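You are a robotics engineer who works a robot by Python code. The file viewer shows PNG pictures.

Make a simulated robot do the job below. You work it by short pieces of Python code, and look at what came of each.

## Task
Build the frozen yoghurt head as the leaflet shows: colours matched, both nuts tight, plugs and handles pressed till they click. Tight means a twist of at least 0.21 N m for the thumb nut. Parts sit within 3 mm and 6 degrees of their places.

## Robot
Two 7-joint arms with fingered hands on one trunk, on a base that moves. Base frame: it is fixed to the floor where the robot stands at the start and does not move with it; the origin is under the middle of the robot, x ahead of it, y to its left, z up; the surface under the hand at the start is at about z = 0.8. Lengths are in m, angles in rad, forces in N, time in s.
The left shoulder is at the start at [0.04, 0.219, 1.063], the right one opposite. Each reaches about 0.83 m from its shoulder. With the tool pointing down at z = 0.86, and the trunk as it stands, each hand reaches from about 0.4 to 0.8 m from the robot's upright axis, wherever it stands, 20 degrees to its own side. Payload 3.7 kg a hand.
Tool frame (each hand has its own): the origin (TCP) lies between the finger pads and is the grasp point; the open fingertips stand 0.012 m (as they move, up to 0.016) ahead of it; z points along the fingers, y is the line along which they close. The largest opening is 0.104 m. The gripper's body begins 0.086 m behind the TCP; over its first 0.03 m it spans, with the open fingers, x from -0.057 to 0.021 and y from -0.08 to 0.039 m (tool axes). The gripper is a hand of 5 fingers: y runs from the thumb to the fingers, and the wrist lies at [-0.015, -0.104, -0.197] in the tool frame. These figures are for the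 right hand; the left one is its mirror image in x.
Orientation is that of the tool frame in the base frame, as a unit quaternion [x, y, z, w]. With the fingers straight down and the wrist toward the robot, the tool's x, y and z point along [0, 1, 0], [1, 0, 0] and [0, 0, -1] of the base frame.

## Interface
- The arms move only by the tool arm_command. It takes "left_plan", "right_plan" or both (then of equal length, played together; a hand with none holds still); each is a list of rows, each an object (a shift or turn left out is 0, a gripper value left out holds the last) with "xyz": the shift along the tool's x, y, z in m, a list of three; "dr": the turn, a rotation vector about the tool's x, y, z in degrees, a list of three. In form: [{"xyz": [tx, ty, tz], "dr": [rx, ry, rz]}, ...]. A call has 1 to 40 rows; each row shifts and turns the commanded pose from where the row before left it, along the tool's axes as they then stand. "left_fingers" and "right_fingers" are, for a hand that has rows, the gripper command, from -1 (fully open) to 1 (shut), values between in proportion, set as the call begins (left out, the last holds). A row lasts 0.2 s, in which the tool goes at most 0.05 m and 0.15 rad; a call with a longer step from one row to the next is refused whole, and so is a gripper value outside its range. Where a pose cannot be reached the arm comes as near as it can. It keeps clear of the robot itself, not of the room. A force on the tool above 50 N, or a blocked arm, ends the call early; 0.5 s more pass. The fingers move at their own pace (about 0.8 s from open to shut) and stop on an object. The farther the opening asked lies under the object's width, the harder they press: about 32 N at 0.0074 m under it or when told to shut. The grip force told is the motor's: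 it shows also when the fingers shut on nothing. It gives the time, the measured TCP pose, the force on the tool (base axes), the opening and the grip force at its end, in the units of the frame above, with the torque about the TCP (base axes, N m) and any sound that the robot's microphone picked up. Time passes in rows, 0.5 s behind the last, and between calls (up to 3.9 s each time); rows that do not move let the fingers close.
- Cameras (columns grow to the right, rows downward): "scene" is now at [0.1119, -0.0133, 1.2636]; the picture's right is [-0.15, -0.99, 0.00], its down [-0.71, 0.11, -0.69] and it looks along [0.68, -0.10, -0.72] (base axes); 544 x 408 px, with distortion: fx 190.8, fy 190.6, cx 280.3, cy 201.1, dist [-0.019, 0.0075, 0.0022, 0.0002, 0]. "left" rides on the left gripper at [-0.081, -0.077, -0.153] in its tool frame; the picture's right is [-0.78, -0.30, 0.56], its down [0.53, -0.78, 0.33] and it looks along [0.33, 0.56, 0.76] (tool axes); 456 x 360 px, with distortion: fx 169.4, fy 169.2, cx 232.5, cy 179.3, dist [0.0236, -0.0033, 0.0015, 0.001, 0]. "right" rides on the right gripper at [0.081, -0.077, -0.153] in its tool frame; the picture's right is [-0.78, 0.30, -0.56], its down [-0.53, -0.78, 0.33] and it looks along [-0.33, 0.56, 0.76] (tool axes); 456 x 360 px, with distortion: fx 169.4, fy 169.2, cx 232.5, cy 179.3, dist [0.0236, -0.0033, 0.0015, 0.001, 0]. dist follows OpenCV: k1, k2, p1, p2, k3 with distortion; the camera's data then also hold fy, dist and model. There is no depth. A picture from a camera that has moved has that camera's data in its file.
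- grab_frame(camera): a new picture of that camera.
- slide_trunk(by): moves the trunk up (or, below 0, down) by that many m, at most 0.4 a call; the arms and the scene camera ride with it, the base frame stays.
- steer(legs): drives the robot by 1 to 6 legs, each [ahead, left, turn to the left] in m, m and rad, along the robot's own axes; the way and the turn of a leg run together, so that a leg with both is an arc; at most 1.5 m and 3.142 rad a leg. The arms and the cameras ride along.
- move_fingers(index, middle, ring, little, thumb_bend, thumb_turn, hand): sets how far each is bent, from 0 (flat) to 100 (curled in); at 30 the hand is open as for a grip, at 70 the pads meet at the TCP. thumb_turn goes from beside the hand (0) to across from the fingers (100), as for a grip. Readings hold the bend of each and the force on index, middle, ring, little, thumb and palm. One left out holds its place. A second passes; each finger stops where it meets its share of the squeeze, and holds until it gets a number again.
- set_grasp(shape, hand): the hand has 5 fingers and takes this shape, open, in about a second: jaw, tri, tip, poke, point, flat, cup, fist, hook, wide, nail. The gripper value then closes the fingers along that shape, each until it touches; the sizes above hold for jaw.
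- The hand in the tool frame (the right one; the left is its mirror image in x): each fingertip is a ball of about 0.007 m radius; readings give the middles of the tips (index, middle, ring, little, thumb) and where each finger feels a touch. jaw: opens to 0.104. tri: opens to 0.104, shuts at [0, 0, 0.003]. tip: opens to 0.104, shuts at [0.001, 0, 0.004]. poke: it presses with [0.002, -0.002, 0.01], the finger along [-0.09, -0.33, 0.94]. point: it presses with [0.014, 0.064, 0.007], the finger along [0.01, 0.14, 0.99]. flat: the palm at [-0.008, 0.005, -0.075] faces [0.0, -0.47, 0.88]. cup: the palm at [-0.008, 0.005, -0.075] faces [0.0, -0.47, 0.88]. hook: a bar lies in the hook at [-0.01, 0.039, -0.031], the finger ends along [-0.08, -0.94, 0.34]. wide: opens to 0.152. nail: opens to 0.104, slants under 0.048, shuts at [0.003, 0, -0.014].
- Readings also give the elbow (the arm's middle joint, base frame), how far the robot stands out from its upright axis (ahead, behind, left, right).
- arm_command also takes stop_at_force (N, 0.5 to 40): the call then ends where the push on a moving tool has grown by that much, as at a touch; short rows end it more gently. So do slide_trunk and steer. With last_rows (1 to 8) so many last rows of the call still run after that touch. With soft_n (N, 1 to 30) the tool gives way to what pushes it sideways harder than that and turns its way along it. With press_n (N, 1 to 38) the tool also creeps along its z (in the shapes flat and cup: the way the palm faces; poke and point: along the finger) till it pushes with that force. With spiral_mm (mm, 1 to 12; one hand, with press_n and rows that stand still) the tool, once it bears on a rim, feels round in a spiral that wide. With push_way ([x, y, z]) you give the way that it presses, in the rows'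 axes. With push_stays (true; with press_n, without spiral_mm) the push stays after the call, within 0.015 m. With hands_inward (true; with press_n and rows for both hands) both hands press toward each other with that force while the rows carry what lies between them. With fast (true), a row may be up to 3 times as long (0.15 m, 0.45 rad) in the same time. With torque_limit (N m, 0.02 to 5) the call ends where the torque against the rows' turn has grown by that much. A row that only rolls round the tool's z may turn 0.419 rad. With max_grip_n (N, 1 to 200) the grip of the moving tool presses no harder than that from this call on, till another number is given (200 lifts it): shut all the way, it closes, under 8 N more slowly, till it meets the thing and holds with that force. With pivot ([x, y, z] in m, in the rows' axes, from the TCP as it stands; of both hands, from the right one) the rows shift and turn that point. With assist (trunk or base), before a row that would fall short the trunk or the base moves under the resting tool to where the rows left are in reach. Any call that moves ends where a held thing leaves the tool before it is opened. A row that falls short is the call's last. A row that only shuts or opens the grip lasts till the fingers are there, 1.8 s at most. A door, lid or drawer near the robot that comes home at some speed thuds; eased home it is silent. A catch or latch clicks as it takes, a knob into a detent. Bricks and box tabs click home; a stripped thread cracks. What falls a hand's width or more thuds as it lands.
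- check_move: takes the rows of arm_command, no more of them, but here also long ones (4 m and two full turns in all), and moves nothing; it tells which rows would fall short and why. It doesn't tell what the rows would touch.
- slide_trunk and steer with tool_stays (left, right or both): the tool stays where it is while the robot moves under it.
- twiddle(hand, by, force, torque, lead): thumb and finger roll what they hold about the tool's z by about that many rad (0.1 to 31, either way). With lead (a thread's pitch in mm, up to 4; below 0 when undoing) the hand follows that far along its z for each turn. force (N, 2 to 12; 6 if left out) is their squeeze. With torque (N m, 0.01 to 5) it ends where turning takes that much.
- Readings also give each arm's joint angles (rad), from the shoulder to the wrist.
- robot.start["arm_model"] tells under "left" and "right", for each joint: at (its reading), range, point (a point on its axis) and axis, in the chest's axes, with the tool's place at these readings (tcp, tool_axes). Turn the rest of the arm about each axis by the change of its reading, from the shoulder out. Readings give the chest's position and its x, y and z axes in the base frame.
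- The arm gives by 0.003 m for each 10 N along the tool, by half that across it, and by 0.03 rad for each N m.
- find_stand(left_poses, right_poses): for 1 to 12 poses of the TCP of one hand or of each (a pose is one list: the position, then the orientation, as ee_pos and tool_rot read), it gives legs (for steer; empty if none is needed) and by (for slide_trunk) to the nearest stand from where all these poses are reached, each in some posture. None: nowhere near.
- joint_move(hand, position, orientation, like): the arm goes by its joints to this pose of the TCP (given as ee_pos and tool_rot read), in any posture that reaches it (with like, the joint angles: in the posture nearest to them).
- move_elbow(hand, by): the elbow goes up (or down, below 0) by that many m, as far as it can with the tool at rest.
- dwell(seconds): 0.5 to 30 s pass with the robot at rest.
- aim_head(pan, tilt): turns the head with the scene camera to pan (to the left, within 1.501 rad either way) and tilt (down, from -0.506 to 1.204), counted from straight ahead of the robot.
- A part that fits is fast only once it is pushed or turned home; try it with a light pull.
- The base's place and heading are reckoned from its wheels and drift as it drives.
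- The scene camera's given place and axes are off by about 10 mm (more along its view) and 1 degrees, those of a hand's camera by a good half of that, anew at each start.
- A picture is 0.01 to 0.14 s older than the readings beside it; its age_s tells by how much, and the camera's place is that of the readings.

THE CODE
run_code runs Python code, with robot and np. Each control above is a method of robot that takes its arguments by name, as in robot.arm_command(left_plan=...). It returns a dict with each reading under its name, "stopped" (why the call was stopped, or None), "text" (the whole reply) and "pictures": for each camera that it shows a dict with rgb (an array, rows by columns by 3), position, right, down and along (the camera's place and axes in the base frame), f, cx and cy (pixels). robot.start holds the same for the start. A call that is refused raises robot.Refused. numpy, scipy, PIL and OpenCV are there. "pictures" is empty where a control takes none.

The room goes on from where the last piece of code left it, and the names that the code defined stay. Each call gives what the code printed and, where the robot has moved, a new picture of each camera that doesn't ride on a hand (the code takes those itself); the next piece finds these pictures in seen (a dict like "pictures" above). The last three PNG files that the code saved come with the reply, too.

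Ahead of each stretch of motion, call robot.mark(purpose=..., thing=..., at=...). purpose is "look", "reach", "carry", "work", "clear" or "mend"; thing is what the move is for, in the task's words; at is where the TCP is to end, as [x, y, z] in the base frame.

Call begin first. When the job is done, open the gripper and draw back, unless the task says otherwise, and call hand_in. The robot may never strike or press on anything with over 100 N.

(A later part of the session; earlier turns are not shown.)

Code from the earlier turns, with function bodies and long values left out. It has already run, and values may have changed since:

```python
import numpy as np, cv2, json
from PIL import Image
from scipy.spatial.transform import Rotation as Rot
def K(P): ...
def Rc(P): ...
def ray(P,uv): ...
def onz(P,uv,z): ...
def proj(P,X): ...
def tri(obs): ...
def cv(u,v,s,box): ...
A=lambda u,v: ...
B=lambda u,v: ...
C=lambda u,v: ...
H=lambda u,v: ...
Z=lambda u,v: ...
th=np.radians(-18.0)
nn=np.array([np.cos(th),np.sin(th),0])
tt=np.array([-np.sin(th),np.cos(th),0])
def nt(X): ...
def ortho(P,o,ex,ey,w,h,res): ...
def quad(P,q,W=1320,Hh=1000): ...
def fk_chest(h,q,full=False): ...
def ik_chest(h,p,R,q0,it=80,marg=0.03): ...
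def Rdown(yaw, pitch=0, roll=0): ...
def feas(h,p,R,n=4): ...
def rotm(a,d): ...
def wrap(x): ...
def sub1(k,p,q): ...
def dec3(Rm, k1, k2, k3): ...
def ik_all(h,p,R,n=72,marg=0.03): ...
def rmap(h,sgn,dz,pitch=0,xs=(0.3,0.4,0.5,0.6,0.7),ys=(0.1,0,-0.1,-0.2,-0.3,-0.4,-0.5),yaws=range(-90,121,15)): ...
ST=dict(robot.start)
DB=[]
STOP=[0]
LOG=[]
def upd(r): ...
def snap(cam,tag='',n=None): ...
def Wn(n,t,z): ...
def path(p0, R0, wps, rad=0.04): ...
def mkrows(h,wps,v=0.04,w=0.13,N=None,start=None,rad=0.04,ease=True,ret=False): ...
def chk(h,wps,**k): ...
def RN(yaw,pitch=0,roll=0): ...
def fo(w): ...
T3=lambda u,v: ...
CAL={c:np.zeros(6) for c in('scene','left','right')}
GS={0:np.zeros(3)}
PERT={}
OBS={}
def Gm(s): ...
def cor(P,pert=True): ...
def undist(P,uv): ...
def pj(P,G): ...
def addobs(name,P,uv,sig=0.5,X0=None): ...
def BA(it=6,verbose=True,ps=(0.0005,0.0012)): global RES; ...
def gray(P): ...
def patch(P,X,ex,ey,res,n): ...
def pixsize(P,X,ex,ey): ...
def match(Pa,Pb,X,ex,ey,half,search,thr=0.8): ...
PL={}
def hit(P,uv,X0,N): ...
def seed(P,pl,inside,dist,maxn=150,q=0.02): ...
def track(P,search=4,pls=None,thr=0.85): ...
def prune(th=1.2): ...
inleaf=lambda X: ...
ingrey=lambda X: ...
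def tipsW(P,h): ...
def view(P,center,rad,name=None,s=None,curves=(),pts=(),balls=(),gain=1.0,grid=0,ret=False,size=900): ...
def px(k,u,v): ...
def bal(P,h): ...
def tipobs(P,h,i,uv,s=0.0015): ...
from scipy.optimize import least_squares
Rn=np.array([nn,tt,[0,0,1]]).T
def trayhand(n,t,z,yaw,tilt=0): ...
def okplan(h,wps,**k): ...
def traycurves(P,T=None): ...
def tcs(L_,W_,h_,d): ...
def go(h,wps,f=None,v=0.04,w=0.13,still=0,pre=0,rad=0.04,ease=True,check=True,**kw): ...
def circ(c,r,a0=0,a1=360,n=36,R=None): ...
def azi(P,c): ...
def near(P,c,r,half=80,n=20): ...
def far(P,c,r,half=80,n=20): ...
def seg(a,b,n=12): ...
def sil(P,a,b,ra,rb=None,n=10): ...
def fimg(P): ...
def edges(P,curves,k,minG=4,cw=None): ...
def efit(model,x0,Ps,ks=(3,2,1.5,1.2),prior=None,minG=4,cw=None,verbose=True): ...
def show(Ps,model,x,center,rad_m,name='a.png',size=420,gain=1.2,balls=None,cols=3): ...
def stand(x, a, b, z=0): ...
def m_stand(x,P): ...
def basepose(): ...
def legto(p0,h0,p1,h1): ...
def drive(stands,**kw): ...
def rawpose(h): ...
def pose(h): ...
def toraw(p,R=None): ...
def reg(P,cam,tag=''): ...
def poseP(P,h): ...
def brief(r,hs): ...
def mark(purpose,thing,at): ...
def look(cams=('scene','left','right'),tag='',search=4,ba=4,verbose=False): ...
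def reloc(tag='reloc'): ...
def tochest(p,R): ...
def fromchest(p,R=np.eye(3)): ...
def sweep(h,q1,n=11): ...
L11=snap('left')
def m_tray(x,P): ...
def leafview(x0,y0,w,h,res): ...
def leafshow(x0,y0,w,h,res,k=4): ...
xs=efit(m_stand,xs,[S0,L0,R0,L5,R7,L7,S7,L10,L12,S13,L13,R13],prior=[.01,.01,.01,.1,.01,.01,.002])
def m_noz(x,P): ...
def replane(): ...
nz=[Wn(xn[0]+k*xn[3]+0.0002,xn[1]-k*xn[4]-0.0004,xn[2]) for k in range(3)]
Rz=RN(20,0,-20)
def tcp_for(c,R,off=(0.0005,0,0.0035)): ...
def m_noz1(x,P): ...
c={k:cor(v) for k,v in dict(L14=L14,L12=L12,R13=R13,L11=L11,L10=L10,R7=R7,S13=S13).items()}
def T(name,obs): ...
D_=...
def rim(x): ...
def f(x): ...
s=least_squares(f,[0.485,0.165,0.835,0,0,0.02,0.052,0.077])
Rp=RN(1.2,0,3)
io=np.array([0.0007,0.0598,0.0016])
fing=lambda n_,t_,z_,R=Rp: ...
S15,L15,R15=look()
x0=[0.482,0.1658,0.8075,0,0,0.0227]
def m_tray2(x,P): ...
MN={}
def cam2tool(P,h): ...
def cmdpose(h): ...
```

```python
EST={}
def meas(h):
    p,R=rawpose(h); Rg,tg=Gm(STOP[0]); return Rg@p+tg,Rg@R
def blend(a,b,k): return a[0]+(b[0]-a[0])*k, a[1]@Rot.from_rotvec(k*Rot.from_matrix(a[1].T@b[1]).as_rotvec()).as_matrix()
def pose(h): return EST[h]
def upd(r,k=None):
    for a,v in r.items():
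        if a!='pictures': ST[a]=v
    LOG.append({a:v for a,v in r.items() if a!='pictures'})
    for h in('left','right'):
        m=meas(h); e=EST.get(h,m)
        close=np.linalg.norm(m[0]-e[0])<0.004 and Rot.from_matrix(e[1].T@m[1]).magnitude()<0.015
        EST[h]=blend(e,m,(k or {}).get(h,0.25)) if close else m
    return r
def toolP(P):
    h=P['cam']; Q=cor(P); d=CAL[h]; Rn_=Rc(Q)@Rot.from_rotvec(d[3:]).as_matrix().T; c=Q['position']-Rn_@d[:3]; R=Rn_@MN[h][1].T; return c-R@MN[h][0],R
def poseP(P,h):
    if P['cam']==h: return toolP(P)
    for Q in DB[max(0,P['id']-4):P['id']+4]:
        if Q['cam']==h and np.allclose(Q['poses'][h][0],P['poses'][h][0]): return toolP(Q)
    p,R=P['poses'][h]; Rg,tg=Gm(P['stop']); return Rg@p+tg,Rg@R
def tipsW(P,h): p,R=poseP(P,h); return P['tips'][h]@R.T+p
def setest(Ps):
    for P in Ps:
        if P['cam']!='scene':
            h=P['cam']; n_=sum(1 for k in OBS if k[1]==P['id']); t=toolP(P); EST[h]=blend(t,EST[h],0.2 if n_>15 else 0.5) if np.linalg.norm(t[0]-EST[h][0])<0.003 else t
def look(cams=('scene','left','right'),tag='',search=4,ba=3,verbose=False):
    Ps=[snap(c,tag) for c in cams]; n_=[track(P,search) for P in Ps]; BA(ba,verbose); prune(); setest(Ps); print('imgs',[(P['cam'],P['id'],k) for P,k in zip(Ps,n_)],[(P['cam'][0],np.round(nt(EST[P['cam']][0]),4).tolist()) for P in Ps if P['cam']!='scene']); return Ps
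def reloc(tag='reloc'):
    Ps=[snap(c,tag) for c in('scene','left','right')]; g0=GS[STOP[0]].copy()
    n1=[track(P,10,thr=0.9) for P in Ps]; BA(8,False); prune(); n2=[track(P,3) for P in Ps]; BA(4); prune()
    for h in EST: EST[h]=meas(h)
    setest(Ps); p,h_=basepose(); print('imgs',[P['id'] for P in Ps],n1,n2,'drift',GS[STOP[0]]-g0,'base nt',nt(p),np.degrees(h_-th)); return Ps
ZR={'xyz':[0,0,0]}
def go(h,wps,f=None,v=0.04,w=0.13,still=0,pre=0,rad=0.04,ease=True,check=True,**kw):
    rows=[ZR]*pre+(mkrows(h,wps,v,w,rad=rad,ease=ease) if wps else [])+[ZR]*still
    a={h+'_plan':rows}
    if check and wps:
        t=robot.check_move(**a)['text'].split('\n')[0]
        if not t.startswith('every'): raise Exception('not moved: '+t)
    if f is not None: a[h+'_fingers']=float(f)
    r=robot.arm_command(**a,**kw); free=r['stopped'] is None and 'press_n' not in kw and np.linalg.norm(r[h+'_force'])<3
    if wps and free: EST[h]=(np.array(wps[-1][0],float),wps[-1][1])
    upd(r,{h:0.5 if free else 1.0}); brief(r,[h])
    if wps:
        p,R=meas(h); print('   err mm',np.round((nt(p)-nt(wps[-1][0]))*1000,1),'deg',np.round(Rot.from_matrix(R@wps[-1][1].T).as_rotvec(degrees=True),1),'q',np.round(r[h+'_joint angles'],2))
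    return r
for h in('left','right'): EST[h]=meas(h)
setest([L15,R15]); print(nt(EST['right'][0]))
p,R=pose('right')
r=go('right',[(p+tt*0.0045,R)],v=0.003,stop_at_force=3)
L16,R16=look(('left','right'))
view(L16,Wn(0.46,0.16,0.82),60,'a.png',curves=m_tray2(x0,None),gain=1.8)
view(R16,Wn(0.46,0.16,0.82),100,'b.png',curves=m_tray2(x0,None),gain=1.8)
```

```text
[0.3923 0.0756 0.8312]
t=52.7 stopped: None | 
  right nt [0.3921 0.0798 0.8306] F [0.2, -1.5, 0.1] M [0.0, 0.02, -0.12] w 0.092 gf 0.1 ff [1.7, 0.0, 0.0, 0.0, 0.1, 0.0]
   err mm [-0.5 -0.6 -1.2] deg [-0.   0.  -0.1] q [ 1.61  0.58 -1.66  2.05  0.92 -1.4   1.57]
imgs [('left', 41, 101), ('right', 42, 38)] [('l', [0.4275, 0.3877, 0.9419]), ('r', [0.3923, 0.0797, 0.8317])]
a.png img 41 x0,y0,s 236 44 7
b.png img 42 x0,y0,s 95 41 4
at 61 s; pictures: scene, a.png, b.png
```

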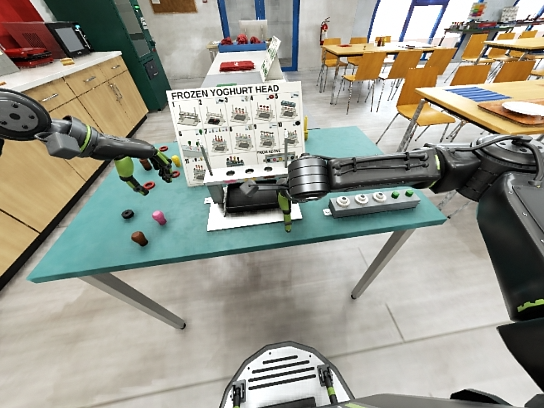

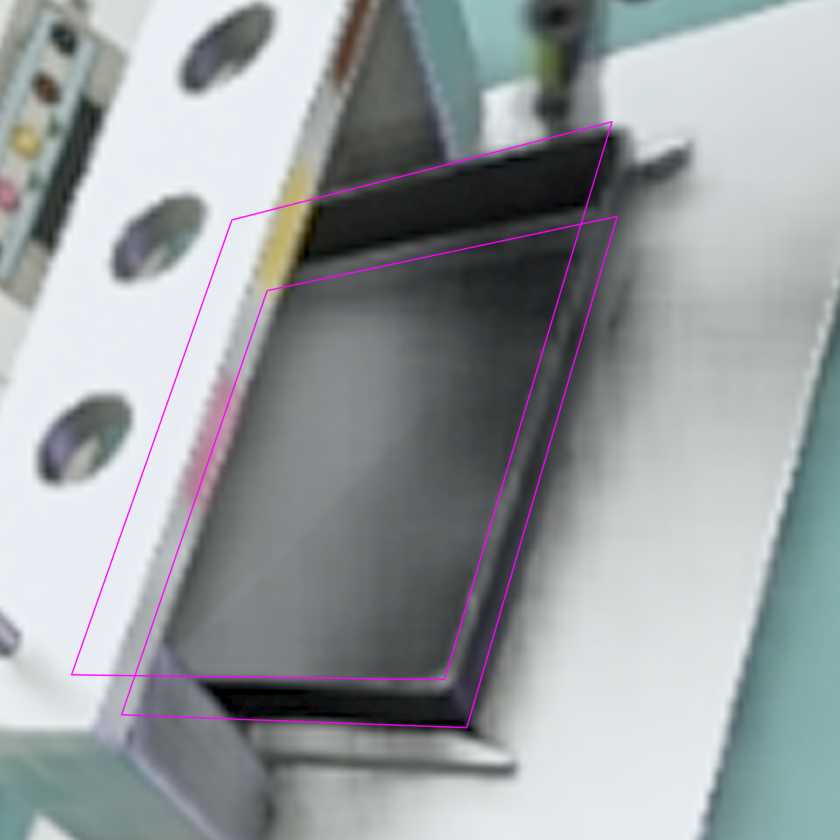

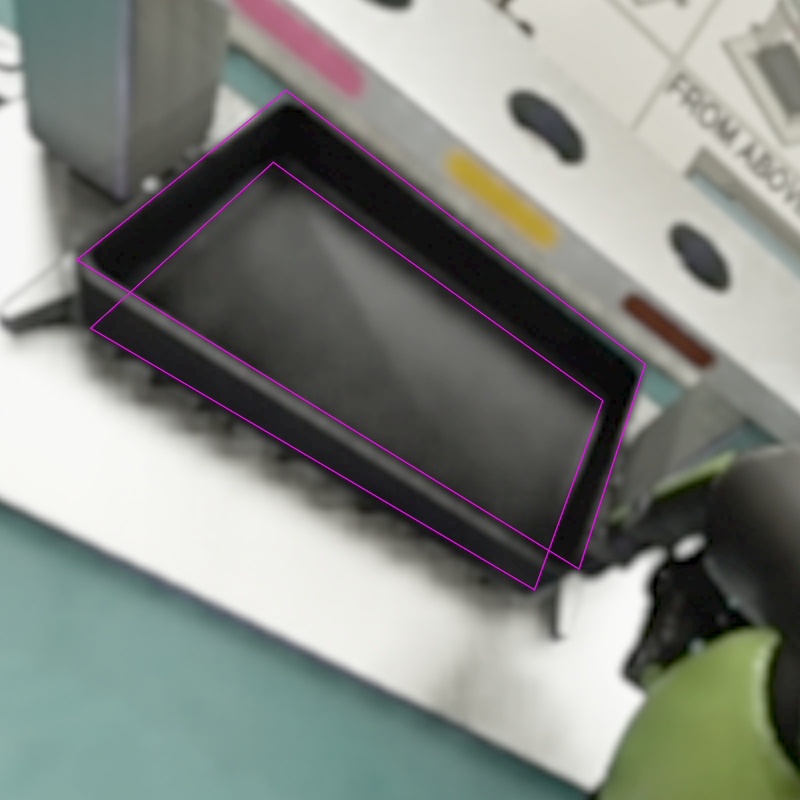

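```python
mark('work','drip tray',fing(0.425,0.165,0.826))
r=go('right',[(fing(0.449,0.072,0.829),Rp,0.004),(fing(0.406,0.072,0.829),Rp,0.015),(fing(0.406,0.163,0.826),Rp,0.008),(fing(0.412,0.165,0.826),Rp)],v=0.03)
r=go('right',[(fing(0.436,0.1655,0.826),Rp)],v=0.005,stop_at_force=4)
L17,R17=look(('left','right'))
x0=[0.485,0.1658,0.8075,0,0,0.0227]
view(L17,Wn(0.46,0.16,0.82),60,'a.png',curves=m_tray2(x0,None),gain=1.8,size=750)
view(R17,Wn(0.46,0.16,0.82),110,'b.png',curves=m_tray2(x0,None),gain=1.8)
```

```text
t=63.8 stopped: None | 
  right nt [0.352  0.1635 0.8272] F [-0.8, 0.7, 0.4] M [-0.02, -0.01, -0.01] w 0.0984 gf 0.1 ff [0.0, 0.0, 0.1, 0.0, 0.0, 0.0]
   err mm [-0.5  1.  -0.7] deg [-0.3  0.2  0.5] q [ 1.59  0.31 -1.66  2.02  0.9  -1.54  1.75]
t=65.6 stopped: stopped in row 7 (right hand): the force on the tool changed by as much as was asked; the commanded pose now lies on the row's line, as far along as the tool got | 
  right nt [0.3651 0.165  0.8281] F [-2.9, -0.1, -0.1] M [-0.01, 0.06, -0.02] w 0.0944 gf 0.0 ff [3.6, 0.0, 0.0, 0.0, 0.0, 0.0]
   err mm [-11.1   1.5   0.5] deg [-0.3  0.2  0.6] q [ 1.58  0.31 -1.65  1.97  0.9  -1.52  1.7 ]
imgs [('left', 43, 102), ('right', 44, 62)] [('l', [0.4273, 0.3882, 0.9421]), ('r', [0.3628, 0.1646, 0.8275])]
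a.png img 43 x0,y0,s 236 44 6
b.png img 44 x0,y0,s 143 49 4
at 74 s; pictures: scene, a.png, b.png
```

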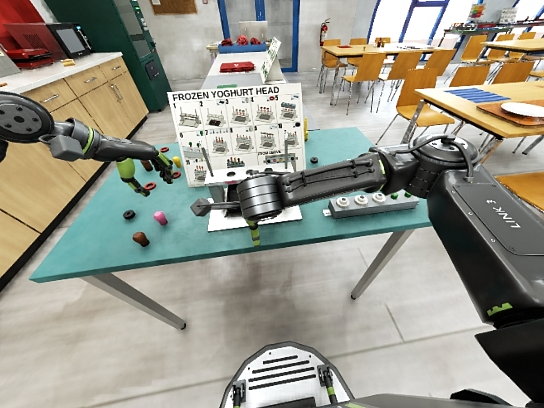

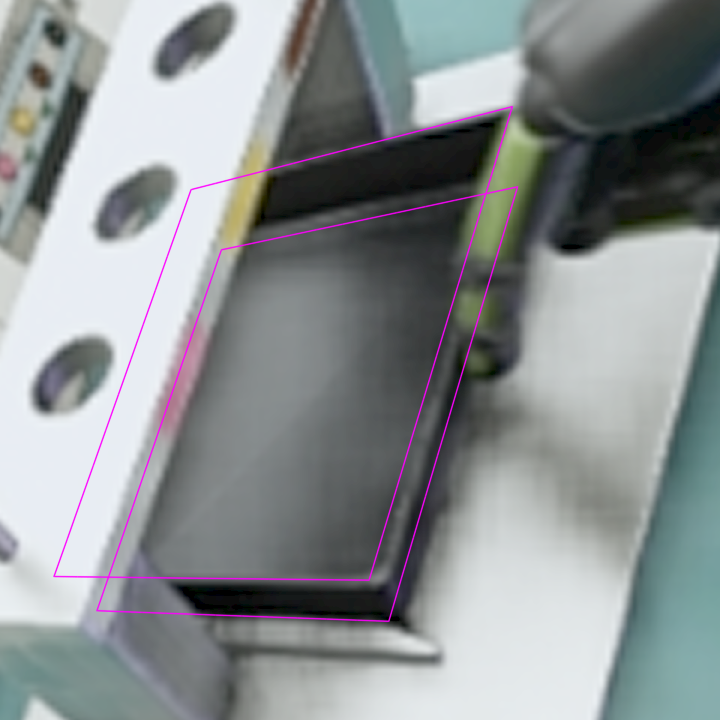

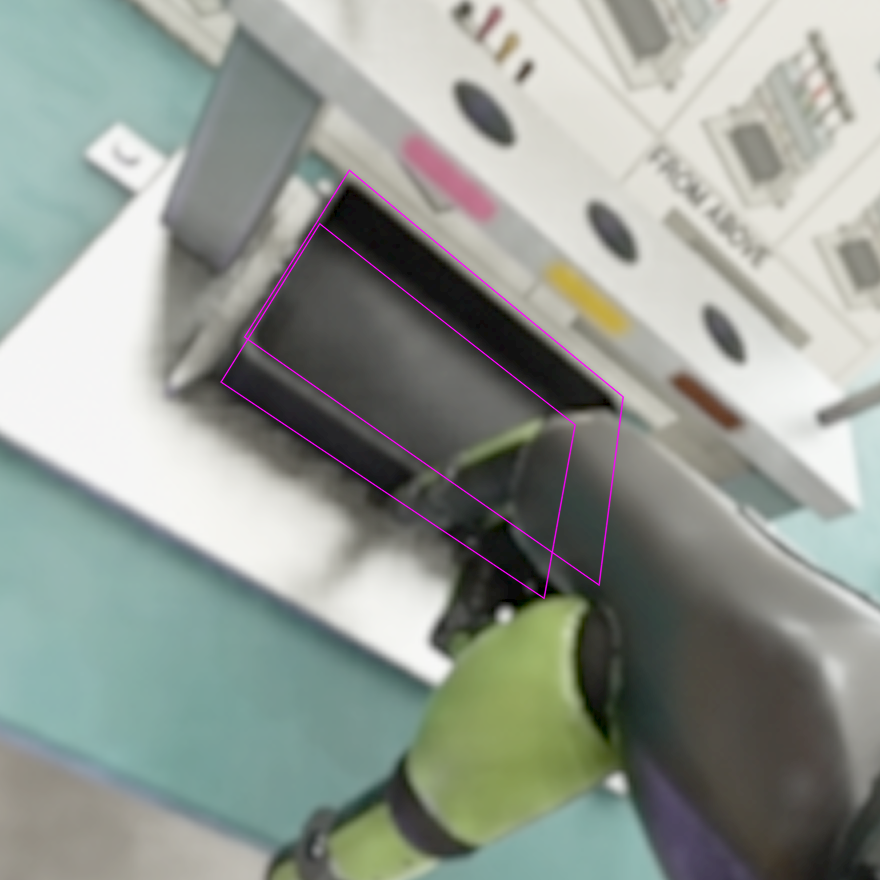

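```python
o,ex,ey=PL['leaf']
ids=[1,15,17,20,22,33,37,39,41]
ims=[ortho(cor(DB[i]),o+ex*0.05+ey*(-0.06),ex,-ey,0.15,0.095,0.0002) for i in [33,39,41,22,2,3,13,34]]
a=np.mean(ims[:3],0).astype(np.uint8)
Image.fromarray(np.vstack([np.hstack([a,ims[3]]),np.hstack([ims[4],ims[6]])])).save('a.png')
ims=[ortho(cor(P),Wn(0.58,0.31,z),-tt,-nn,0.29,0.22,0.0004) for P,z in ((R17,0.8335),(R16,0.8335),(R17,0.8065),(L11,0.8065))]
for im in ims:
    for k in range(38,58,2): y=int((0.58-k/100)/0.0004); cv2.line(im,(0,y),(14,y),(255,0,0),1); cv2.putText(im,str(k),(16,y+4),0,0.4,(255,0,0),1); cv2.line(im,(355,y),(365,y),(255,0,0),1)
Image.fromarray(np.vstack([np.hstack(ims[:2]),np.hstack(ims[2:])])).save('b.png')
```

```text
at 74 s; pictures: a.png, b.png
```

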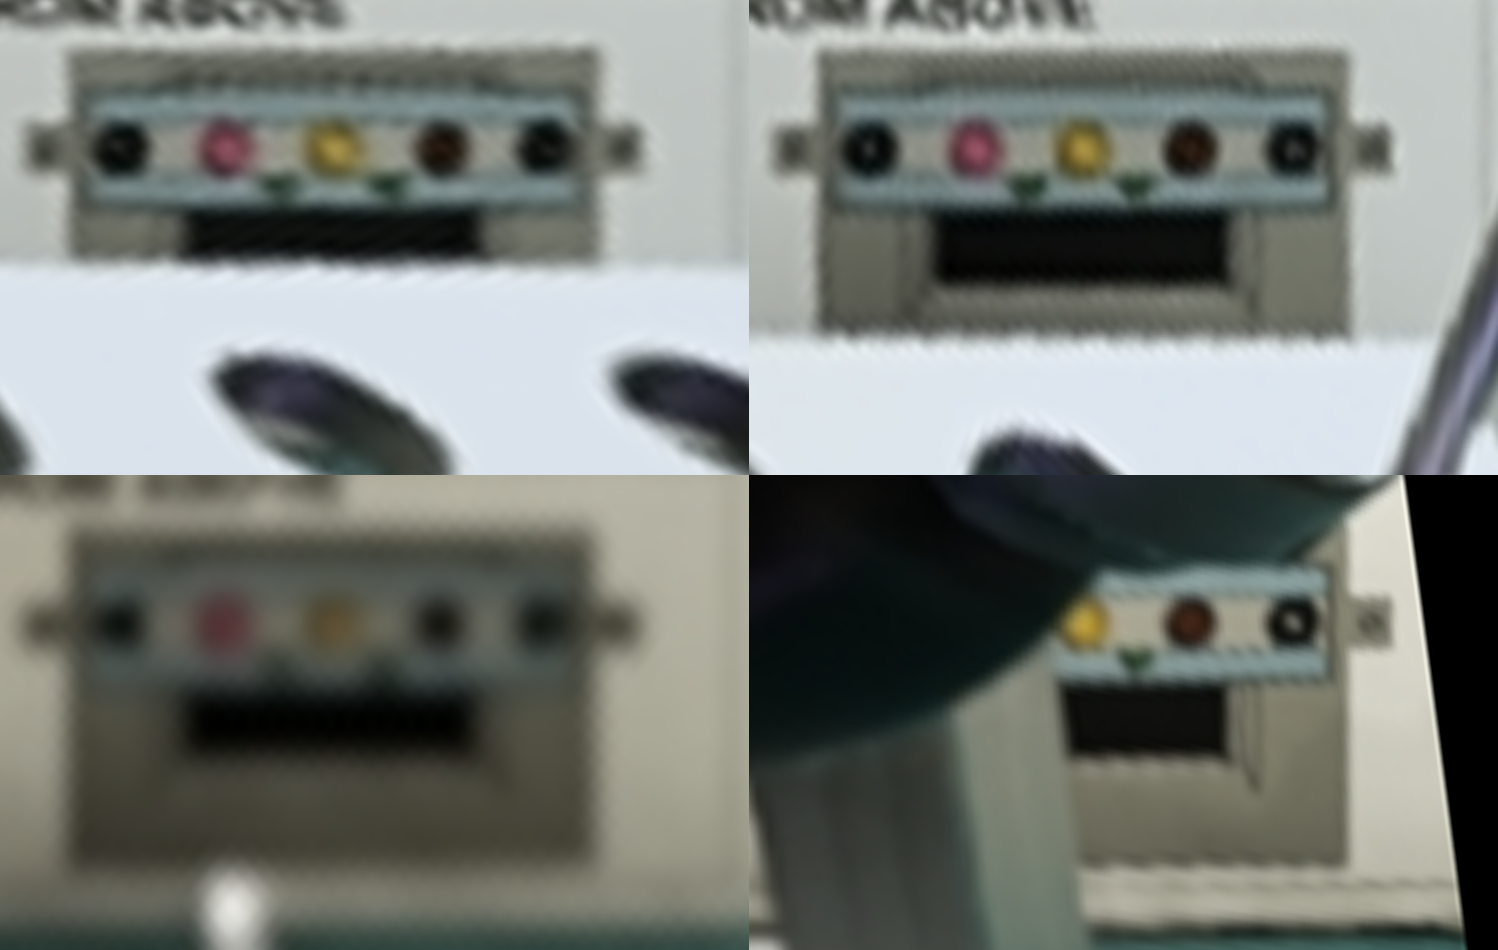

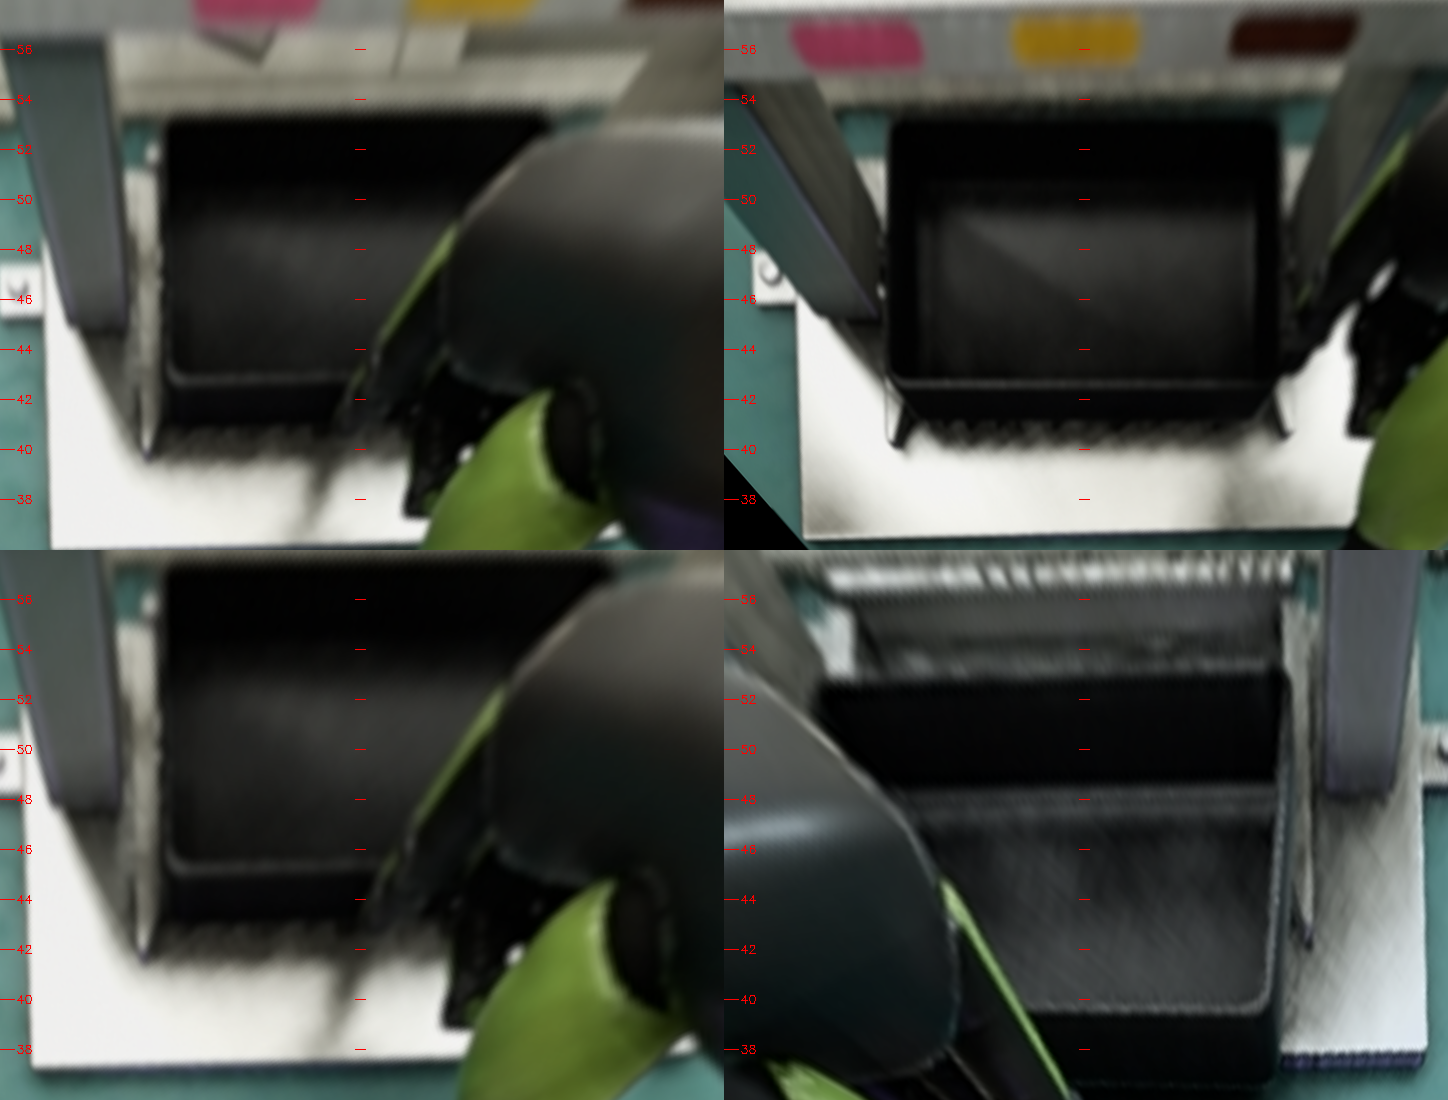

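```python
TO=np.array([0.0005,-0.0008,0.004])
g1=tcp_for(nz[0]+[0,0,-0.0015],Rz,TO)
mark('reach','nozzle',g1)
p,R=pose('right')
r=go('right',[(p-nn*0.008+[0,0,0.03],R,0.015),(Wn(0.37,0.02,0.895),RN(12,0,-10)),(g1+[0,0,0.035],Rz,0.02),(g1+[0,0,0.012],Rz)],f=fo(0.032),pre=0)
print(r['right_fingertips'])
R18,S18=look(('right','scene'))
x=efit(m_noz1,nt(nz[0]),[R18],prior=[.01,.01,.0003])
show([R18,S18],m_noz1,x,nz[0],0.04,'a.png',size=450,balls='right')
```

```text
t=77.3 stopped: None | 
  right nt [ 0.3987 -0.0915  0.8664] F [-0.6, 0.6, 0.5] M [0.01, 0.01, -0.03] w 0.0301 gf 0.1 ff [0.0, 0.0, 0.0, 0.1, 0.1, 0.0]
   err mm [ 2.8 -2.1 -0.7] deg [ 0.2 -0.6 -0.4] q [ 1.73  1.01 -1.73  2.18  0.92 -1.31  0.83]
[[-0.0005, 0.0223, 0.0037], [-0.0093, -0.0038, -0.0472], [-0.0249, -0.0075, -0.0556], [-0.0359, -0.0082, -0.0608], [0.0008, -0.0243, 0.0023]]
imgs [('right', 45, 34), ('scene', 46, 125)] [('r', [0.4004, -0.0921, 0.866])]
fit [ 0.3976 -0.0923  0.8524] sd mm [0.31 0.28 0.29] res [(45, 0.2, 1.0)]
at 77 s; pictures: scene, a.png
```

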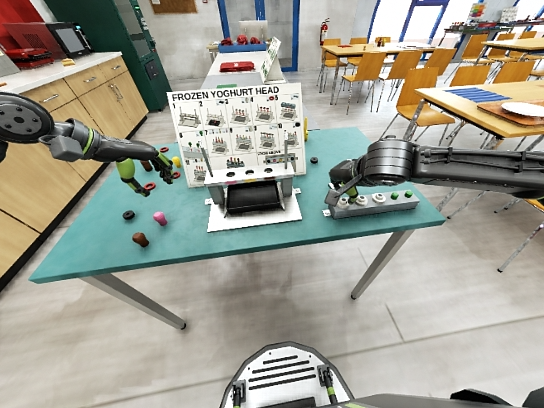

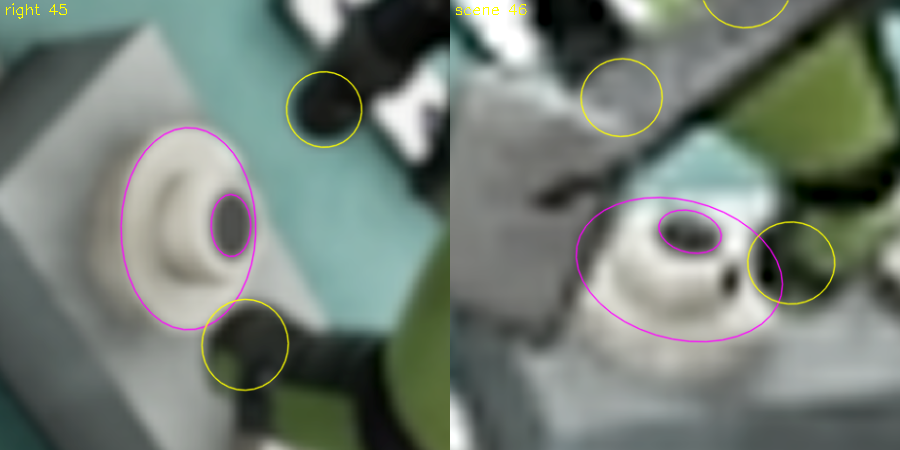

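```python
c0=Wn(x[0],x[1],nz[0][2]); g1=tcp_for(c0+[0,0,-0.0015],Rz,TO)
r=go('right',[(g1+[0,0,0.007],Rz,0.004),(g1,Rz)],v=0.008)
r=go('right',[],f=1,still=3,max_grip_n=15); print(r['right_fingertips'])
hole=lambda k,z=0:stand(xs,k*xs[4],0,z)
if 0.013<r['right_grip_width']<0.024:
    mark('carry','nozzle',hole(-1,0.018))
    d=g1-c0
    r=go('right',[(g1+[0,0,0.045],Rz,0.0),(Wn(0.40,-0.05,0.955),Rz),(Wn(0.415,0.112,0.965),Rz),(hole(-1,0.062)+d,Rz)],v=0.035)
    R19,L19,S19=look(('right','left','scene'))
    p,R=pose('right')
    show([R19,L19,S19],m_stand,xs,p-[0,0,0.03],0.06,'a.png',size=480)
```

```text
t=78.2 stopped: None | 
  right nt [ 0.3975 -0.0913  0.8538] F [-0.6, -0.8, -0.5] M [0.02, 0.01, 0.01] w 0.0301 gf 0.0 ff [0.0, 0.1, 0.0, 0.0, 0.0, 0.0]
   err mm [-1.1 -0.2 -1.9] deg [-0.   0.2  0.2] q [ 1.71  1.01 -1.74  2.18  0.89 -1.3   0.84]
t=79.7 stopped: None | 
  right nt [ 0.3974 -0.0912  0.8536] F [-0.8, 0.4, 1.0] M [-0.01, -0.05, 0.04] w 0.0132 gf 14.9 ff [14.3, 0.0, 0.1, 0.0, 14.0, 0.0]
[[-0.0001, 0.0137, 0.0053], [-0.0079, -0.0023, -0.0533], [-0.0245, -0.0066, -0.0614], [-0.0366, -0.007, -0.0672], [0.0003, -0.0163, 0.0022]]
t=82.8 stopped: None | 
  right nt [0.5029 0.1135 0.9653] F [0.7, -0.4, 0.5] M [0.02, 0.01, -0.01] w 0.0126 gf 15.3 ff [13.8, 0.0, 0.0, 0.0, 13.4, 0.0]
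   err mm [0.6 0.7 1.5] deg [-0.   0.1 -0.3] q [ 1.85  0.25 -1.61  1.44  1.14 -1.44  0.77]
imgs [('right', 47, 90), ('left', 48, 97), ('scene', 49, 67)] [('r', [0.503, 0.1132, 0.9655]), ('l', [0.4274, 0.3884, 0.9421])]
at 83 s; pictures: scene, a.png
```

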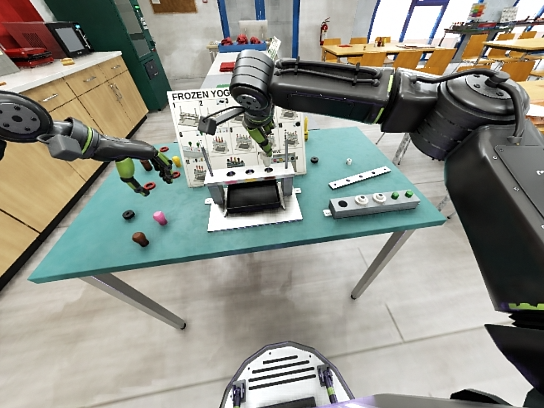

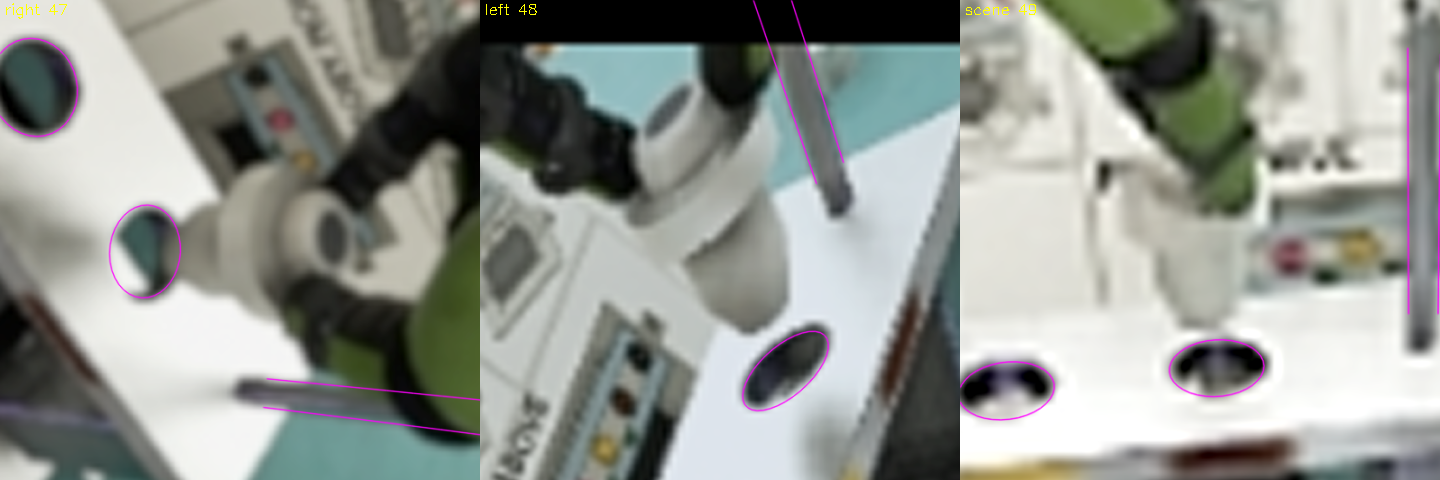

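```python
lib4=r'''
def axR(x): return Rn@Rot.from_rotvec([x[3],x[4],0]).as_matrix()
def rev(prof,x,P,skip=()):
    c=Wn(*x[:3]); R=axR(x); cs=[]
    for i,(r_,z) in enumerate(prof):
        if r_>0.001 and i not in skip: cs.append(circ(c+R[:,2]*z,r_,0,350,int(np.clip(r_*2400,16,40)),R))
    for (r0,z0),(r1,z1) in zip(prof[:-1],prof[1:]):
        if z0-z1>0.004 and min(r0,r1)>0.001:
            f_=lambda s:(c+R[:,2]*(z0+(z1-z0)*s),r0+(r1-r0)*s); (a,ra),(b,rb)=f_(.12),f_(.88); cs+=sil(P,a,b,ra,rb,n=int(np.clip((z0-z1)*700,4,24)))
    return cs
def in_rev(prof,x,G,eps=0.0004):
    L=(G-Wn(*x[:3]))@axR(x); rr=np.hypot(L[...,0],L[...,1]); pr=np.array(prof); z=pr[:,1]-np.arange(len(pr))*1e-7
    Rz_=np.minimum(np.interp(L[...,2]+eps,z[::-1],pr[::-1,0],0,0),np.interp(L[...,2]-eps,z[::-1],pr[::-1,0],0,0)); return rr<Rz_-eps
def handcaps(P,h):
    p,R=poseP(P,h); T_=P['tips'][h]; C_=[]; sx=1 if h=='right' else -1
    for i in range(4):
        k=np.array([sx*(0.006-0.0165*i),0.034,-0.068]); t=T_[i]; m=(k+t)/2; d=t-k; L=np.linalg.norm(d); o=np.array([0,d[2],-d[1]])/L*np.sqrt(max(0,0.044**2-L*L/4))
        C_+=[(t,t*.65+k*.35+o*.8,0.0085),(t*.65+k*.35+o*.8,m+o,0.0095),(m+o,k,0.011)]
    t=T_[4]; k=np.array([0,-0.04,-0.085]); m=(t+k)/2+[0,-0.012,0.003]; C_+=[(t,m,0.0105),(m,k,0.017),(np.array([-sx*0.005,0.02,-0.08]),np.array([-sx*0.01,-0.06,-0.14]),0.028),(np.array([-sx*0.035,0.02,-0.08]),np.array([-sx*0.02,-0.06,-0.14]),0.026)]
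    return [(p+R@a,p+R@b,r_) for a,b,r_ in C_]
def visible(P,X,solids=(),hands=('left','right'),extra=None):
    d=P['position']-X; D=np.linalg.norm(d,axis=1)[:,None]; d/=D; s=np.r_[np.arange(0.0008,0.04,0.0008),np.arange(0.04,0.3,0.003)]; G=X[:,None]+np.minimum(s[None,:,None],D[:,None]-0.03)*d[:,None]; occ=np.zeros(G.shape[:2],bool)
    for prof,x in solids: occ|=in_rev(prof,x,G)
    if extra is not None: occ|=extra(G)
    for h in hands:
        for a,b,r_ in handcaps(P,h):
            if np.linalg.norm(a-X.mean(0))>0.35: continue
            u=np.clip((G-a)@(b-a)/((b-a)@(b-a)),0,1); occ|=np.linalg.norm(G-a-u[...,None]*(b-a),axis=2)<r_
    return ~occ.any(1)
def efit(model,x0,Ps,ks=(3,2,1.5,1.2),prior=None,minG=4,cw=None,verbose=True,vis=None):
    x=np.array(x0,float); x0=x.copy(); Ps=[cor(P) for P in Ps]; pw=np.zeros(len(x)) if prior is None else 1/np.array(prior,float)
    for k in ks:
        E=[list(edges(P,model(x,P),k,minG,cw)) for P in Ps]
        if vis:
            for P,e in zip(Ps,E): e[2]=e[2]*vis(x,P,np.concatenate(model(x,P)))
        def rr(y): return [((pj(P,np.concatenate(model(y,P)))-e[0])*e[1]).sum(1)*e[2] for P,e in zip(Ps,E)]
        for it in range(3):
            r0=np.concatenate(rr(x)); J=np.stack([(np.concatenate(rr(x+1e-6*np.eye(len(x))[i]))-r0)/1e-6 for i in range(len(x))],1)
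            w=1/(1+(r0/(0.25*k))**2)/(0.6**2); Hs=J.T@(J*w[:,None])+np.diag(pw**2+1e-6); x=x-np.linalg.solve(Hs,J.T@(w*r0)+pw**2*(x-x0))
    if verbose: print('fit',np.round(x,4),'sd',np.round(np.sqrt(np.diag(np.linalg.inv(Hs)))*1e3,1),'res',[(P['id'],round(float(np.median(np.abs(r_[e[2]>0.3]))),2) if (e[2]>0.3).any() else None,int((e[2]>0).sum())) for P,r_,e in zip(Ps,rr(x),E)])
    return x
def viscurves(model,vis):
    def m(x,P):
        out=[]
        for c in model(x,P):
            v=vis(x,P,c.copy()); idx=np.where(v)[0]
            for g in np.split(idx,np.where(np.diff(idx)>1)[0]+1):
                if len(g)>1: out.append(c[g])
        return out
    return m
def fitrev(prof,x0,Ps,prior=(.005,.005,.005,.15,.15),skip=(),name='a.png',rad=0.04,size=400,extra=None,showP=None,also=None,cz=None,**kw):
    pf=prof if callable(prof) else (lambda x:prof)
    model=lambda x,P:rev(pf(x),x,P,skip); vis=lambda x,P,X:visible(P,X,[(pf(x),x)],extra=extra)
    x=efit(model,x0,Ps,prior=prior,vis=vis,**kw)
    if name:
        m=viscurves(model,vis); pr=np.array(pf(x)); show(showP or Ps,(lambda x,P:m(x,P)+also(P)) if also else m,x,Wn(*x[:3])+axR(x)[:,2]*(pr[:,1].mean() if cz is None else cz),rad,name,size=size)
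    return x
'''
exec(lib4)
pnoz=lambda x:[(0.0054,0),(x[5],0),(x[5],-0.0095),(0.018,-0.0095),(0.018,-x[6]),(x[7],-x[6]),(x[7],-x[8]),(x[10],-x[9]),(0,-x[9])]
p,R=pose('right'); c=nt(p-d)
x=fitrev(pnoz,[*c,0,0,0.009,0.0155,0.011,0.03,0.044,0.006],[R19,L19,S19],prior=[.005]*3+[.15,.15]+[.002,.002,.002,.005,.005,.002],skip=(2,5,6),size=480,ks=(4,3,2,1.5,1.2),minG=3)
print(c,nt(hole(-1)))
```

```text
Traceback (most recent call last):
  File "code53", line 63, in <module>
    x=fitrev(pnoz,[*c,0,0,0.009,0.0155,0.011,0.03,0.044,0.006],[R19,L19,S19],prior=[.005]*3+[.15,.15]+[.002,.002,.002,.005,.005,.002],skip=(2,5,6),size=480,ks=(4,3,2,1.5,1.2),minG=3)
ValueError: operands could not be broadcast together with shapes (190,2) (191,2)
at 83 s; pictures: none, as the robot has not moved
```

```python
def rev(prof,x,P,skip=(),ref=None):
    ref=ref or prof; c=Wn(*x[:3]); R=axR(x); cs=[]
    for i,(r_,z) in enumerate(prof):
        if ref[i][0]>0.001 and i not in skip: cs.append(circ(c+R[:,2]*z,r_,0,350,int(np.clip(ref[i][0]*2400,16,40)),R))
    for i,((r0,z0),(r1,z1)) in enumerate(zip(prof[:-1],prof[1:])):
        dz=ref[i][1]-ref[i+1][1]
        if dz>0.004 and min(ref[i][0],ref[i+1][0])>0.001:
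            f_=lambda s:(c+R[:,2]*(z0+(z1-z0)*s),r0+(r1-r0)*s); (a,ra),(b,rb)=f_(.12),f_(.88); cs+=sil(P,a,b,ra,rb,n=int(np.clip(dz*700,4,24)))
    return cs
def fitrev(prof,x0,Ps,prior=(.005,.005,.005,.15,.15),skip=(),name='a.png',rad=0.04,size=400,extra=None,showP=None,also=None,cz=None,**kw):
    pf=prof if callable(prof) else (lambda x:prof); ref=pf(x0)
    model=lambda x,P:rev(pf(x),x,P,skip,ref); vis=lambda x,P,X:visible(P,X,[(pf(x),x)],extra=extra)
    x=efit(model,x0,Ps,prior=prior,vis=vis,**kw)
    if name:
        m=viscurves(model,vis); pr=np.array(pf(x)); show(showP or Ps,(lambda x,P:m(x,P)+also(P)) if also else m,x,Wn(*x[:3])+axR(x)[:,2]*((pr[:,1].max()+pr[:,1].min())/2 if cz is None else cz),rad,name,size=size)
    return x
p,R=pose('right'); c=nt(p-d)
x=fitrev(pnoz,[*c,0,0,0.009,0.0155,0.011,0.03,0.044,0.006],[R19,L19,S19],prior=[.005]*3+[.15,.15]+[.002,.002,.002,.005,.005,.002],skip=(2,5,6),size=480,ks=(4,3,2,1.5,1.2),minG=3)
print(c,nt(hole(-1)))
```

```text
fit [ 0.5024  0.1142  0.965  -0.0014  0.0649  0.006   0.0184  0.0116  0.0371  0.0473  0.007 ] sd [0.2 0.3 0.2 9.2 8.4 0.2 0.2 0.2 1.  0.6 0.4] res [(47, 0.26, 98), (48, 0.11, 131), (49, 0.14, 85)]
[0.5026 0.1121 0.9631] [0.5021 0.1121 0.9001]
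at 83 s; pictures: a.png
```

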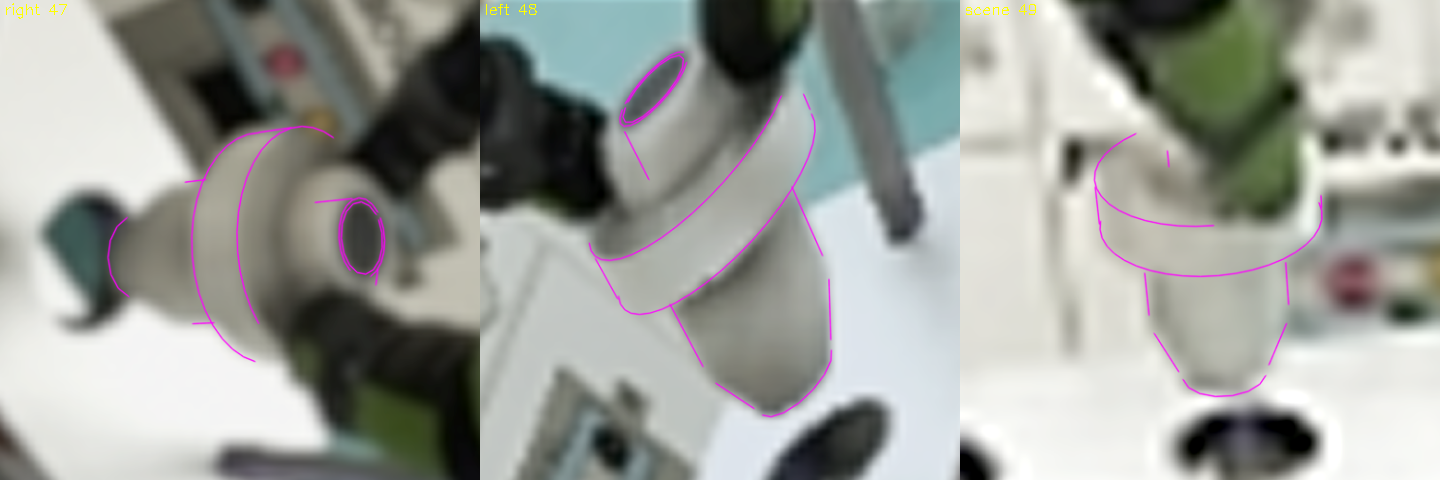

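```python
def inhand(h,x,P=None):
    p,R=pose(h); return R.T@(Wn(*x[:3])-p),R.T@axR(x)[:,2]
def handfor(ih,dest,R,k=1.0):
    a=R@ih[1]; c=np.cross(a,[0,0,1]); Rr=Rot.from_rotvec(k*c/max(1e-9,np.linalg.norm(c))*np.arcsin(np.linalg.norm(c))).as_matrix()@R
    return np.array(dest)-Rr@ih[0],Rr
NOZ=[(0.0054,0),(0.009,0),(0.009,-0.0097),(0.018,-0.0097),(0.018,-0.018),(0.0115,-0.018),(0.0115,-0.037),(0.007,-0.0473),(0,-0.0473)]
ih=inhand('right',x); R=pose('right')[1]
r=go('right',[(*handfor(ih,hole(-1,0.052),R),0.004),handfor(ih,hole(-1,0.0165),R)],v=0.008,w=0.04,stop_at_force=5)
p,R=pose('right'); print('top now',nt(p+R@ih[0]))
R20,L20=look(('right','left'))
p,R=pose('right')
x=fitrev(NOZ,[*nt(p+R@ih[0]),0,0],[R20,L20],skip=(2,5,6,7),extra=lambda G:G[...,2]<0.9,size=450,minG=3)
```

```text
t=85.7 stopped: stopped in row 8 (right hand): the force on the tool changed by as much as was asked; the commanded pose now lies on the row's line, as far along as the tool got | 
  right nt [0.5037 0.1107 0.9181] F [0.1, -0.9, 1.6] M [-0.02, 0.0, 0.0] w 0.0132 gf 14.7 ff [13.9, 0.0, 0.0, 0.1, 14.5, 0.0]
   err mm [ 1.  -0.4  1. ] deg [0.2 0.1 0.1] q [ 1.78  0.29 -1.67  1.56  1.   -1.38  0.9 ]
top now [0.5031 0.1117 0.9176]
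imgs [('right', 50, 80), ('left', 51, 93)] [('r', [0.5028, 0.1108, 0.9193]), ('l', [0.4276, 0.3882, 0.9415])]
fit [ 0.5016  0.1118  0.9193 -0.0075  0.0127] sd [ 0.4  0.5  0.5 20.4 19. ] res [(50, 0.3, 68), (51, 0.27, 78)]
at 86 s; pictures: scene, a.png
```

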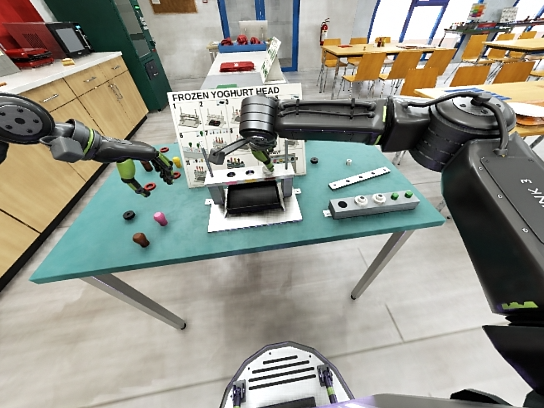

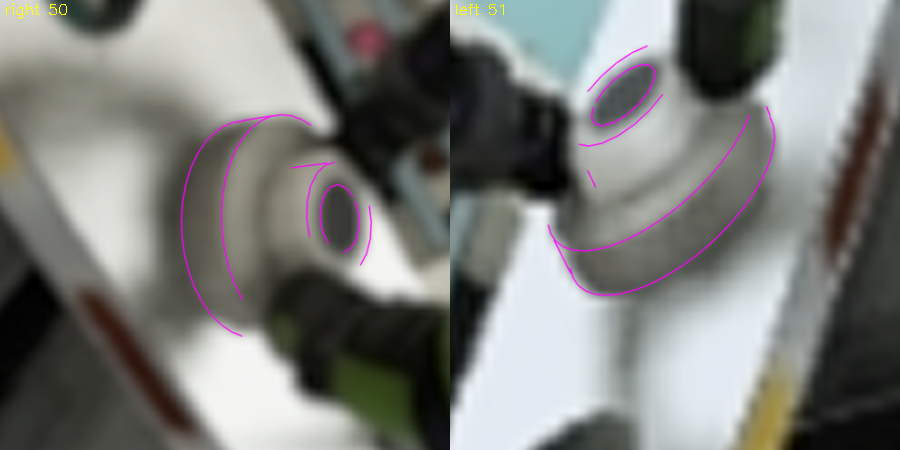

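```python
NOZ=[(0.0054,0),(0.009,0),(0.009,-0.0097),(0.018,-0.0097),(0.018,-0.0185),(0.0115,-0.0185),(0.0115,-0.037),(0.007,-0.0473),(0,-0.0473)]
def fetch_noz(k,hk,Rz,prev):
    p,R=pose('right'); g=tcp_for(nz[k]+[0,0,-0.0015],Rz,TO)
    mark('clear','nozzle',p+[0,0,0.03])
    go('right',[],f=fo(0.032),still=2)
    mark('reach','nozzle',g)
    go('right',[(p+[0,0,0.03],R,0.015),(Wn(0.42,nt(p)[1],0.95),R),(Wn(0.40,-0.05,0.92),Rz),(g+[0,0,0.04],Rz,0.02),(g+[0,0,0.012],Rz)])
    Ra,=look(('right',))
    x=efit(m_noz1,nt(nz[k]),[Ra],prior=[.01,.01,.0003]); show([Ra],m_noz1,x,nz[k],0.04,'b.png',size=350,balls='right')
    assert np.linalg.norm(x[:2]-nt(nz[k])[:2])<0.003
    c0=Wn(x[0],x[1],nz[k][2]); g=tcp_for(c0+[0,0,-0.001],Rz,TO)
    go('right',[(g+[0,0,0.007],Rz,0.004),(g,Rz)],v=0.008)
    r=go('right',[],f=1,still=3,max_grip_n=15)
    assert 0.011<r['right_grip_width']<0.024
    mark('carry','nozzle',hole(hk,0.02)); d=g-c0
    go('right',[(g+[0,0,0.04],Rz,0.0),(Wn(0.40,-0.06,0.955),Rz),(Wn(0.415,0.11,0.97),Rz),(hole(hk,0.07)+d-nn*0.035,Rz,0.02),(hole(hk,0.06)+d,Rz)],v=0.04)
    Ps=look(('right','left','scene')); p,R=pose('right')
    x=fitrev(NOZ,[*nt(p-d),0,0],Ps,skip=(2,5,6),size=400,ks=(4,3,2,1.5,1.2),minG=3,also=lambda P:m_stand(xs,P)); print(nt(p-d),nt(hole(hk)))
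    return x
x=fetch_noz(1,0,RN(22,0,-10),-1)
```

```text
t=87.3 stopped: None | 
  right nt [0.5032 0.1109 0.9186] F [-0.4, -0.1, -0.6] M [-0.02, -0.03, -0.02] w 0.0345 gf 0.0 ff [0.0, 0.1, 0.1, 0.0, 0.0, 0.0]
t=90.0 stopped: None | 
  right nt [ 0.3987 -0.1469  0.8675] F [-0.5, -0.1, -1.3] M [0.01, -0.01, -0.03] w 0.0344 gf 0.1 ff [0.0, 0.0, 0.0, 0.0, 0.0, 0.0]
   err mm [ 0.  -1.9  1.2] deg [-0.1 -0.1  0.1] q [ 1.65  1.25 -1.61  2.09  1.14 -1.09  0.52]
imgs [('right', 52, 26)] [('r', [0.3989, -0.1471, 0.8669])]
fit [ 0.3989 -0.1463  0.8524] sd [0.3 0.2 0.3] res [(52, 0.28, 64)]
t=91.1 stopped: None | 
  right nt [ 0.3998 -0.1456  0.8548] F [0.1, 0.3, -0.3] M [0.02, 0.02, 0.02] w 0.0344 gf 0.0 ff [0.0, 0.1, 0.0, 0.0, 0.1, 0.0]
   err mm [ 0.5  0.5 -1.1] deg [ 0.4 -0.3  0. ] q [ 1.62  1.25 -1.62  2.09  1.12 -1.06  0.54]
t=93.2 stopped: None | 
  right nt [ 0.3992 -0.1462  0.8592] F [0.5, -0.2, 6.7] M [-0.01, 0.0, -0.02] w 0.0136 gf 13.5 ff [10.5, 0.0, 0.1, 0.1, 9.8, 0.0]
t=96.1 stopped: None | 
  right nt [0.5031 0.168  0.9596] F [0.1, 0.3, 1.1] M [0.01, -0.02, 0.02] w 0.0129 gf 15.3 ff [9.0, 0.1, 0.1, 0.0, 9.1, 0.1]
   err mm [ 1.6  1.3 -3.5] deg [0.1 0.7 0. ] q [ 1.81  0.18 -1.57  1.34  1.23 -1.33  0.78]
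imgs [('right', 53, 88), ('left', 54, 79), ('scene', 55, 69)] [('r', [0.5027, 0.167, 0.9593]), ('l', [0.4275, 0.3882, 0.9413])]
fit [0.5025 0.1667 0.9556 0.0865 0.1426] sd [ 0.4  0.3  0.4 10.3 11.6] res [(53, 0.54, 64), (54, 0.47, 91), (55, 0.42, 108)]
[0.502  0.1665 0.9563] [0.5009 0.1663 0.9001]
at 96 s; pictures: scene, b.png, a.png
```

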